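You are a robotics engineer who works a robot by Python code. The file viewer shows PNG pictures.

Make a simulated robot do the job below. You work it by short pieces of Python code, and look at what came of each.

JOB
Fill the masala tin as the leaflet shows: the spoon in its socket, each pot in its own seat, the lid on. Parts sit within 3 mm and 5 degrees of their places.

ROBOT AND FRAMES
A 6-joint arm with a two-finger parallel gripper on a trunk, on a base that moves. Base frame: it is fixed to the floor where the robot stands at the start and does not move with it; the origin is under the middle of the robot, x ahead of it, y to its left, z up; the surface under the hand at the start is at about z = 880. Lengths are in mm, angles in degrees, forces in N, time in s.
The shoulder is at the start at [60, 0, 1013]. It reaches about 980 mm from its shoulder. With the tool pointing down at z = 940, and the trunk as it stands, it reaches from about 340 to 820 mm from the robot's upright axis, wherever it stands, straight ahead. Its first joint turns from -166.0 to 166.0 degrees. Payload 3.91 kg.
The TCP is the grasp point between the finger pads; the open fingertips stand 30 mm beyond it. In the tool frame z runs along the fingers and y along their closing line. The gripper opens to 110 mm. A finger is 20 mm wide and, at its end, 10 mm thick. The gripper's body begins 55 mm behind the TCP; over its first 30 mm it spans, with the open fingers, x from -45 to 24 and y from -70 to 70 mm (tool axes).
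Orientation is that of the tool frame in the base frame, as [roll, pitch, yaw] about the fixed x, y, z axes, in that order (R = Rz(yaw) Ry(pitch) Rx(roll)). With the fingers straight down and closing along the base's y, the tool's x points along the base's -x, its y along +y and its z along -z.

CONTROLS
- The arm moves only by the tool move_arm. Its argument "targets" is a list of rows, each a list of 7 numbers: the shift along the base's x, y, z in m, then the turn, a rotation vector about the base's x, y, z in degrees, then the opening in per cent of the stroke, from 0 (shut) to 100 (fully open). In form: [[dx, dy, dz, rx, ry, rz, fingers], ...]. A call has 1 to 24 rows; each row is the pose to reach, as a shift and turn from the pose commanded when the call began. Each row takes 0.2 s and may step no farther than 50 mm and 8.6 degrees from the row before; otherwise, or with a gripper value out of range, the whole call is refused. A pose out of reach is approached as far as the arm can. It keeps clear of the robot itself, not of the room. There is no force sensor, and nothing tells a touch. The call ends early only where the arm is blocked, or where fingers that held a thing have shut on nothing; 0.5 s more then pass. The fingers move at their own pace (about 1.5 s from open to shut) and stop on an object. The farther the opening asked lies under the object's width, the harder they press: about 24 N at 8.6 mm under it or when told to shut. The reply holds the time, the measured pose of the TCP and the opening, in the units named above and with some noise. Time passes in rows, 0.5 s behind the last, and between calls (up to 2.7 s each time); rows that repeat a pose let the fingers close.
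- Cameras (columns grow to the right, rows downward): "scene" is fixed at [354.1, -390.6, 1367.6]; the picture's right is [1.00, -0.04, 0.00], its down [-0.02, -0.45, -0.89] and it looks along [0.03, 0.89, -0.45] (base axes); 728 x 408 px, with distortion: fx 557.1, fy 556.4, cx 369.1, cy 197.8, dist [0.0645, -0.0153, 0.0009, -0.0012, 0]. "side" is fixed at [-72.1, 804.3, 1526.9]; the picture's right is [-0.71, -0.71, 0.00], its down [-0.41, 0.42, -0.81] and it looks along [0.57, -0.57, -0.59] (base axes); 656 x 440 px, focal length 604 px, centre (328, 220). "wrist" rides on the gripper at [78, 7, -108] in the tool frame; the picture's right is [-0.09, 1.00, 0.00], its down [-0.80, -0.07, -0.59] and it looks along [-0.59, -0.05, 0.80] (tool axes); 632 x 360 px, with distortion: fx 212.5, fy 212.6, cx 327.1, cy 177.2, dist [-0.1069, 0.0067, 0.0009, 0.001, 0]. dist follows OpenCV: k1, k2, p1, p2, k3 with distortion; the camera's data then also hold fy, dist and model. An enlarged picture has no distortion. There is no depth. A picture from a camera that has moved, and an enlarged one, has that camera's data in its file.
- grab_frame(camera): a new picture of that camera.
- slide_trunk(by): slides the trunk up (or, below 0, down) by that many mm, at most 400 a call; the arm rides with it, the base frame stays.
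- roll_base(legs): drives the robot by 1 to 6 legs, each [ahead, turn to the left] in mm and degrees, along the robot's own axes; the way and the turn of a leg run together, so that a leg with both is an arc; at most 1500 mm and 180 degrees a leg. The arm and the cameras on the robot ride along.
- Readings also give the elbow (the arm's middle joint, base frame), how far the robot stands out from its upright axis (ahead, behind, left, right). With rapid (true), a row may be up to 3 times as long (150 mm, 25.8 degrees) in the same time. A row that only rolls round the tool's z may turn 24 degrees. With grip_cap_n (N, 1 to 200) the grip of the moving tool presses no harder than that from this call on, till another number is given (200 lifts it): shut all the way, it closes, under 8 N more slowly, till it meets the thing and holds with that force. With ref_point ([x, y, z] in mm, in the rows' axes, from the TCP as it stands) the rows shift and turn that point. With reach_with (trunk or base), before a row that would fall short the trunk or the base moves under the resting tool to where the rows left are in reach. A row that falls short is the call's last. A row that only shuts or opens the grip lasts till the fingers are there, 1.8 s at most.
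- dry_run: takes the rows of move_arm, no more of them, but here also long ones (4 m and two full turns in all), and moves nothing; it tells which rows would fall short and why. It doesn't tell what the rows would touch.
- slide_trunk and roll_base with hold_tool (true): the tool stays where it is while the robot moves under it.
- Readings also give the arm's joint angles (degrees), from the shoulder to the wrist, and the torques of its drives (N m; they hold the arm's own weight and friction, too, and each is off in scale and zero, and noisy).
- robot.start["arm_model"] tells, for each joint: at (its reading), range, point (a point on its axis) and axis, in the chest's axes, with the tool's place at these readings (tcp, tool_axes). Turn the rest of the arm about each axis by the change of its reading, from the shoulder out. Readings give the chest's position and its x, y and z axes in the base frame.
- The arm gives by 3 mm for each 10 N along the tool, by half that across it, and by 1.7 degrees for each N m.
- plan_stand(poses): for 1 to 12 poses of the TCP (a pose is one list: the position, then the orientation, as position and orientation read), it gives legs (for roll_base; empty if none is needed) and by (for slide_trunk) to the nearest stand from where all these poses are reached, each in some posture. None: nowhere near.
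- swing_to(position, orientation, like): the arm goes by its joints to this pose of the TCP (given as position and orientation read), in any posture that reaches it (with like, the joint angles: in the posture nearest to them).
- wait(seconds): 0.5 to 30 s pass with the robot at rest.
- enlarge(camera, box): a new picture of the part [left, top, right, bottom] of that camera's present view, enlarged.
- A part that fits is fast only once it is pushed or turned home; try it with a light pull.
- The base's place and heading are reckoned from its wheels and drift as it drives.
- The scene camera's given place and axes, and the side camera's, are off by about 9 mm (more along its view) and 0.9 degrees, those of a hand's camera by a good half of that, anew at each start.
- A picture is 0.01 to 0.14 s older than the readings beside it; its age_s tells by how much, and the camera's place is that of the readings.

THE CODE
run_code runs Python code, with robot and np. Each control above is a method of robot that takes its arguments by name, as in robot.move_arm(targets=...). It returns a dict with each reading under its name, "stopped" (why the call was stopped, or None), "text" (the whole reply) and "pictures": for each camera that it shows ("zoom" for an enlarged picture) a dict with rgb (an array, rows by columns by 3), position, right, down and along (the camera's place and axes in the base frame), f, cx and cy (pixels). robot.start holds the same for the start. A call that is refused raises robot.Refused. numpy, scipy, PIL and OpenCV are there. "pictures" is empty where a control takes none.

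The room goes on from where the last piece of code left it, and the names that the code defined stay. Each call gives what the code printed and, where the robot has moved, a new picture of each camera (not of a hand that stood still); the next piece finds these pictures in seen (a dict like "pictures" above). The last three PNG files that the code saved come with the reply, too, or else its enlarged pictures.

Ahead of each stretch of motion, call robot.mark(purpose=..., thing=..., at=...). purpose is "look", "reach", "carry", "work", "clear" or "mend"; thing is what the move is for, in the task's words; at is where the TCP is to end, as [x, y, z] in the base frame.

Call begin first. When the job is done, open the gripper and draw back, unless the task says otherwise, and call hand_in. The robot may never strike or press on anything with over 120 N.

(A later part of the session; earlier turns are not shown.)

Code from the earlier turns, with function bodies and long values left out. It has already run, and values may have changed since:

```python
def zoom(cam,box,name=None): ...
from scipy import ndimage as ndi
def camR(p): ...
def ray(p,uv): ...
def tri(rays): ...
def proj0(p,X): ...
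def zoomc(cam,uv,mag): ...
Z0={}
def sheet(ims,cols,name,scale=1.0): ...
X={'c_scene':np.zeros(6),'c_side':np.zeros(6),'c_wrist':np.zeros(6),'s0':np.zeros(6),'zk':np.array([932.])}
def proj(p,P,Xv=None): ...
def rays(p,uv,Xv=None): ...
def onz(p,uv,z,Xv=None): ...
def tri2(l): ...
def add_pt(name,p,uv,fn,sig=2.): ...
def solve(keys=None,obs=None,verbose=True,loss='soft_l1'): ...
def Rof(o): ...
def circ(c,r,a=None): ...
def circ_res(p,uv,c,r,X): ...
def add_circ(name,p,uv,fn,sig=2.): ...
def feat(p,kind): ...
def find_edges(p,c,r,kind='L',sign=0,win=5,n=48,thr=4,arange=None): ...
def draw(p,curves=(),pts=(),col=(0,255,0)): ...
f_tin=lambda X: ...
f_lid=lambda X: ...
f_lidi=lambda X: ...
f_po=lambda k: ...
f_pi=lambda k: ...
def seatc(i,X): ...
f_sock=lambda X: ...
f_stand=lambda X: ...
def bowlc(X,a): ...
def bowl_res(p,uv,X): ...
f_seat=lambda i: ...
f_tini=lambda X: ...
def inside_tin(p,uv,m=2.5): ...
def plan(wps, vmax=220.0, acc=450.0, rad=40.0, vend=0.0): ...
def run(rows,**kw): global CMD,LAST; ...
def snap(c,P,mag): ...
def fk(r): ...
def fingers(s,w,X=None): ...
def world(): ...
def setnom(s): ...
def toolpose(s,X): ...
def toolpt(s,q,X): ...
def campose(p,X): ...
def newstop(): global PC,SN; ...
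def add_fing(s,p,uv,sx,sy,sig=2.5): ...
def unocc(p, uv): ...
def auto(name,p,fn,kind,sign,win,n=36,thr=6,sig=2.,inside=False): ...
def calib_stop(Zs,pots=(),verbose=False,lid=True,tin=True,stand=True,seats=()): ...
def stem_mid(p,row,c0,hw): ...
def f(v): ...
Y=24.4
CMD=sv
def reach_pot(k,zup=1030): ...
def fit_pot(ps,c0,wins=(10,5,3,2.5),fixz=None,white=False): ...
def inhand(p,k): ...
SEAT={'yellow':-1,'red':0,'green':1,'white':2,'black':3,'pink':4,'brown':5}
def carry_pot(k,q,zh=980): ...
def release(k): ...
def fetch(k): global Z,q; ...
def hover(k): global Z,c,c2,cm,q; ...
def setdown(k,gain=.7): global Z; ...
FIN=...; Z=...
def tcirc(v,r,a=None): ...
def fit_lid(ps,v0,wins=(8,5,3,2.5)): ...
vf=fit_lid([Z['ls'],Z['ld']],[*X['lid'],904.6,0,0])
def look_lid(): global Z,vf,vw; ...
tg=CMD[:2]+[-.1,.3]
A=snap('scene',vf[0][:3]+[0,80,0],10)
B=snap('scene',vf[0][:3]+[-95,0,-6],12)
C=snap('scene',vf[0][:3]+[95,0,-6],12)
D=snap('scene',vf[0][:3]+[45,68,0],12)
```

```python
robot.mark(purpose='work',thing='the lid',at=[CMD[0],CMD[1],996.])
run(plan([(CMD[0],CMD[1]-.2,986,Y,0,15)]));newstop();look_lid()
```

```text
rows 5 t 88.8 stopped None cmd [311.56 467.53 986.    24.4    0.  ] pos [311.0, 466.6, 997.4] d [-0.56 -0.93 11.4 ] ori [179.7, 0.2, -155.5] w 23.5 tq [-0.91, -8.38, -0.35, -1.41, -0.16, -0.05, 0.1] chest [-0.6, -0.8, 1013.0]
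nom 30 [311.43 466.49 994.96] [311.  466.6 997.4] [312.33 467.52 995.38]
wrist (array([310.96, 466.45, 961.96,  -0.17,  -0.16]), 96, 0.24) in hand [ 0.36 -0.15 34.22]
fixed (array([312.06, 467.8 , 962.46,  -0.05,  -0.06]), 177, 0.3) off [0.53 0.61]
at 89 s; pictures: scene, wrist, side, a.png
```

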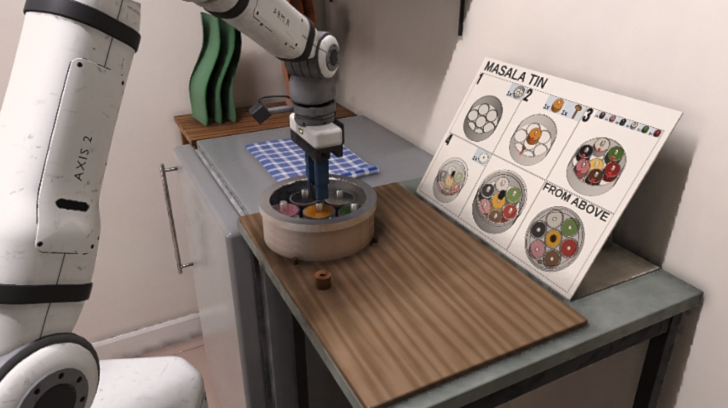

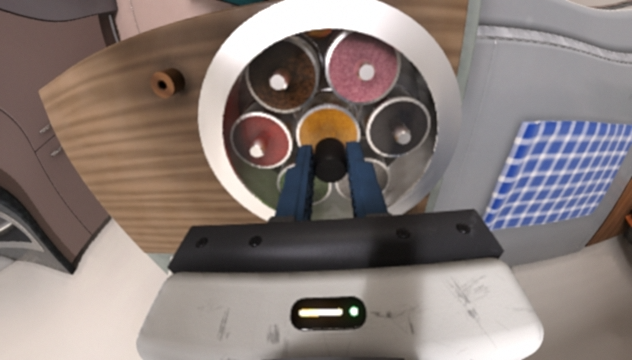

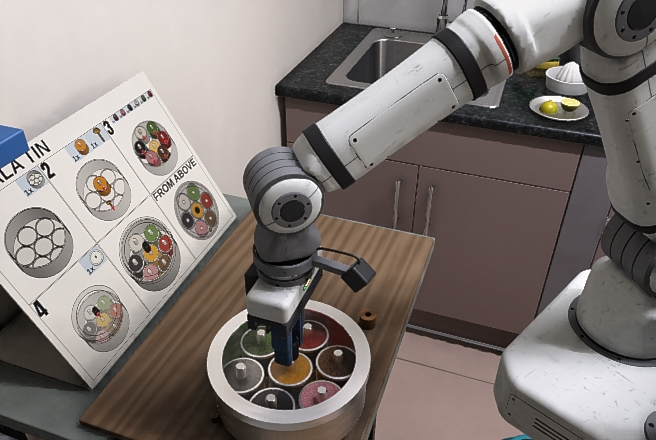

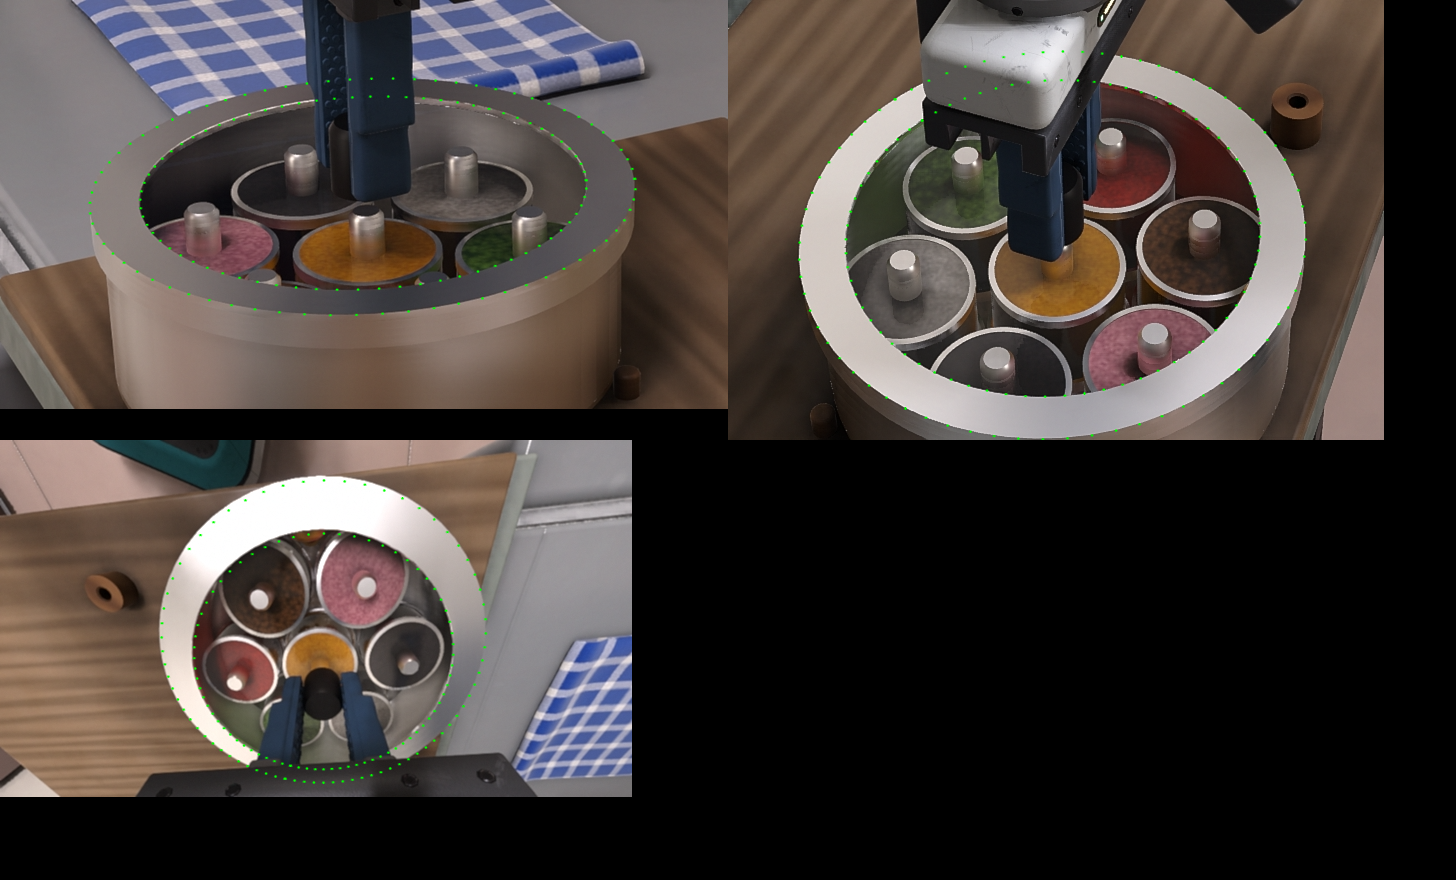

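```python
robot.mark(purpose='clear',thing='the lid',at=[CMD[0],CMD[1],1150.])
sv=CMD.copy()
a=plan([(*CMD[:2],995.6,Y,0,30)]);CMD=np.r_[a[-1][:4],50.];b=np.vstack([CMD,plan([(*CMD[:2],1150,Y,110,170)])]);CMD=sv
run(np.vstack([a,b]));newstop()
Z={'scene':snap('scene',[*X['tin'],955],4.6),'side':snap('side',[*X['tin'],965],3.1),'wrist':snap('wrist',[*X['tin'],950],2.0)}
vf=fit_lid([Z['scene'],Z['side']],vf[0],(4,3,2.5,2));print('lid',vf,'off',vf[0][:2]-X['tin'])
for k,i in SEAT.items():
    c,n,e=fit_pot([Z['side']],FIN[k],(2.5,2),fixz=936.2,white=k=='white');print(k,c-[*seatc(i,X)[:2],0],n,round(e,2))
Z['sp']=snap('wrist',[*X['sock'][:2],945],8)
sheet([p['rgb'] for p in Z.values()],2,'a.png')
```

```text
rows 10 t 91.6 stopped None cmd [ 311.56  467.53 1150.     24.4   110.  ] pos [314.2, 467.1, 1149.6] d [ 2.64 -0.43 -0.4 ] ori [-179.9, 0.1, -155.6] w 109.8 tq [-0.43, -17.47, -0.31, -8.31, -0.06, 0.19, 0.07] chest [0.3, -1.3, 1013.1]
nom 31 [ 313.95  467.95 1149.47] [ 314.2  467.1 1149.6] [ 313.71  465.79 1149.08]
lid (array([312.11, 467.61, 962.44,  -0.11,  -0.05]), 210, 0.25) off [0.58 0.42]
yellow [  0.92  -0.44 936.2 ] 83 0.23
red [  0.48   0.13 936.2 ] 79 0.25
green [  0.57   0.69 936.2 ] 85 0.25
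white [  0.91  -0.35 936.2 ] 69 0.25
black [ -0.5   -0.75 936.2 ] 50 0.24
pink [  0.62  -0.66 936.2 ] 50 0.27
brown [  1.08  -0.17 936.2 ] 77 0.23
at 92 s; pictures: scene, wrist, side, a.png
```

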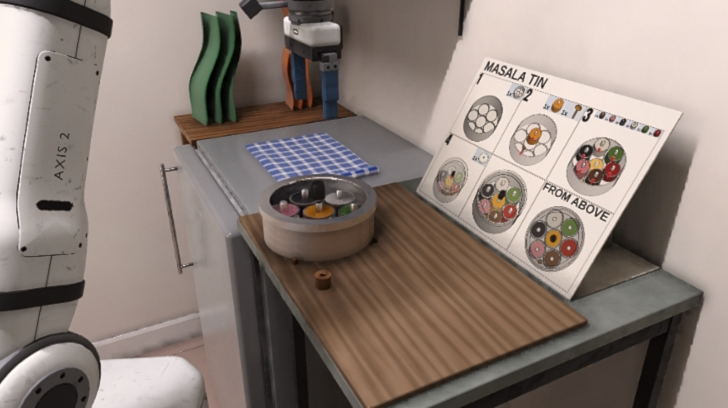

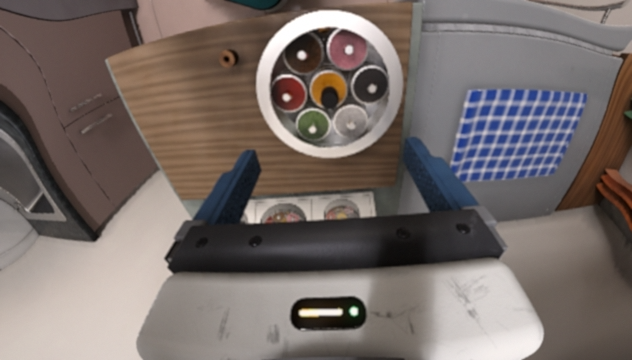

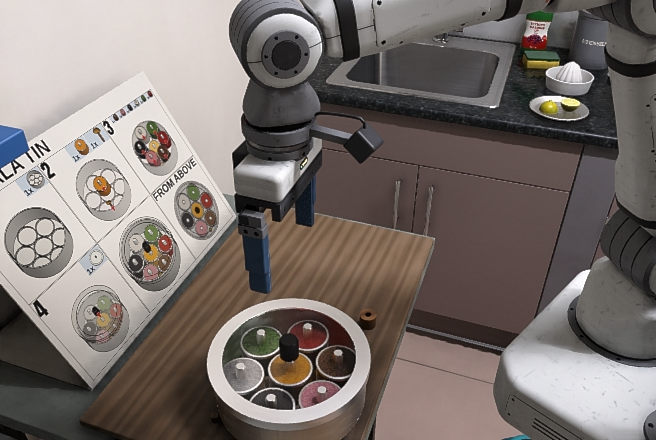

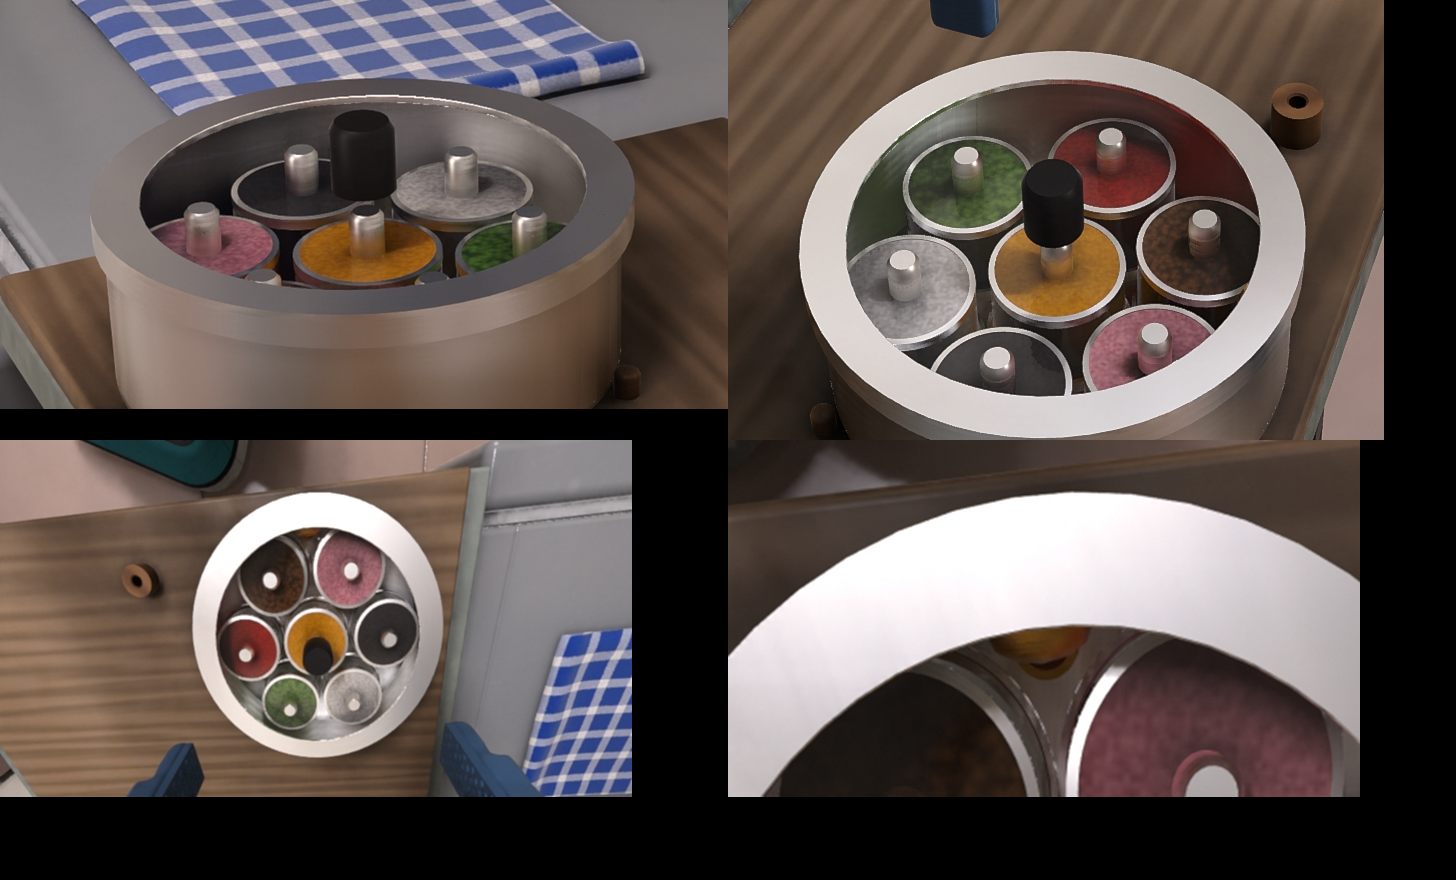

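Request:
hand_in()

```text
Handed in.
```

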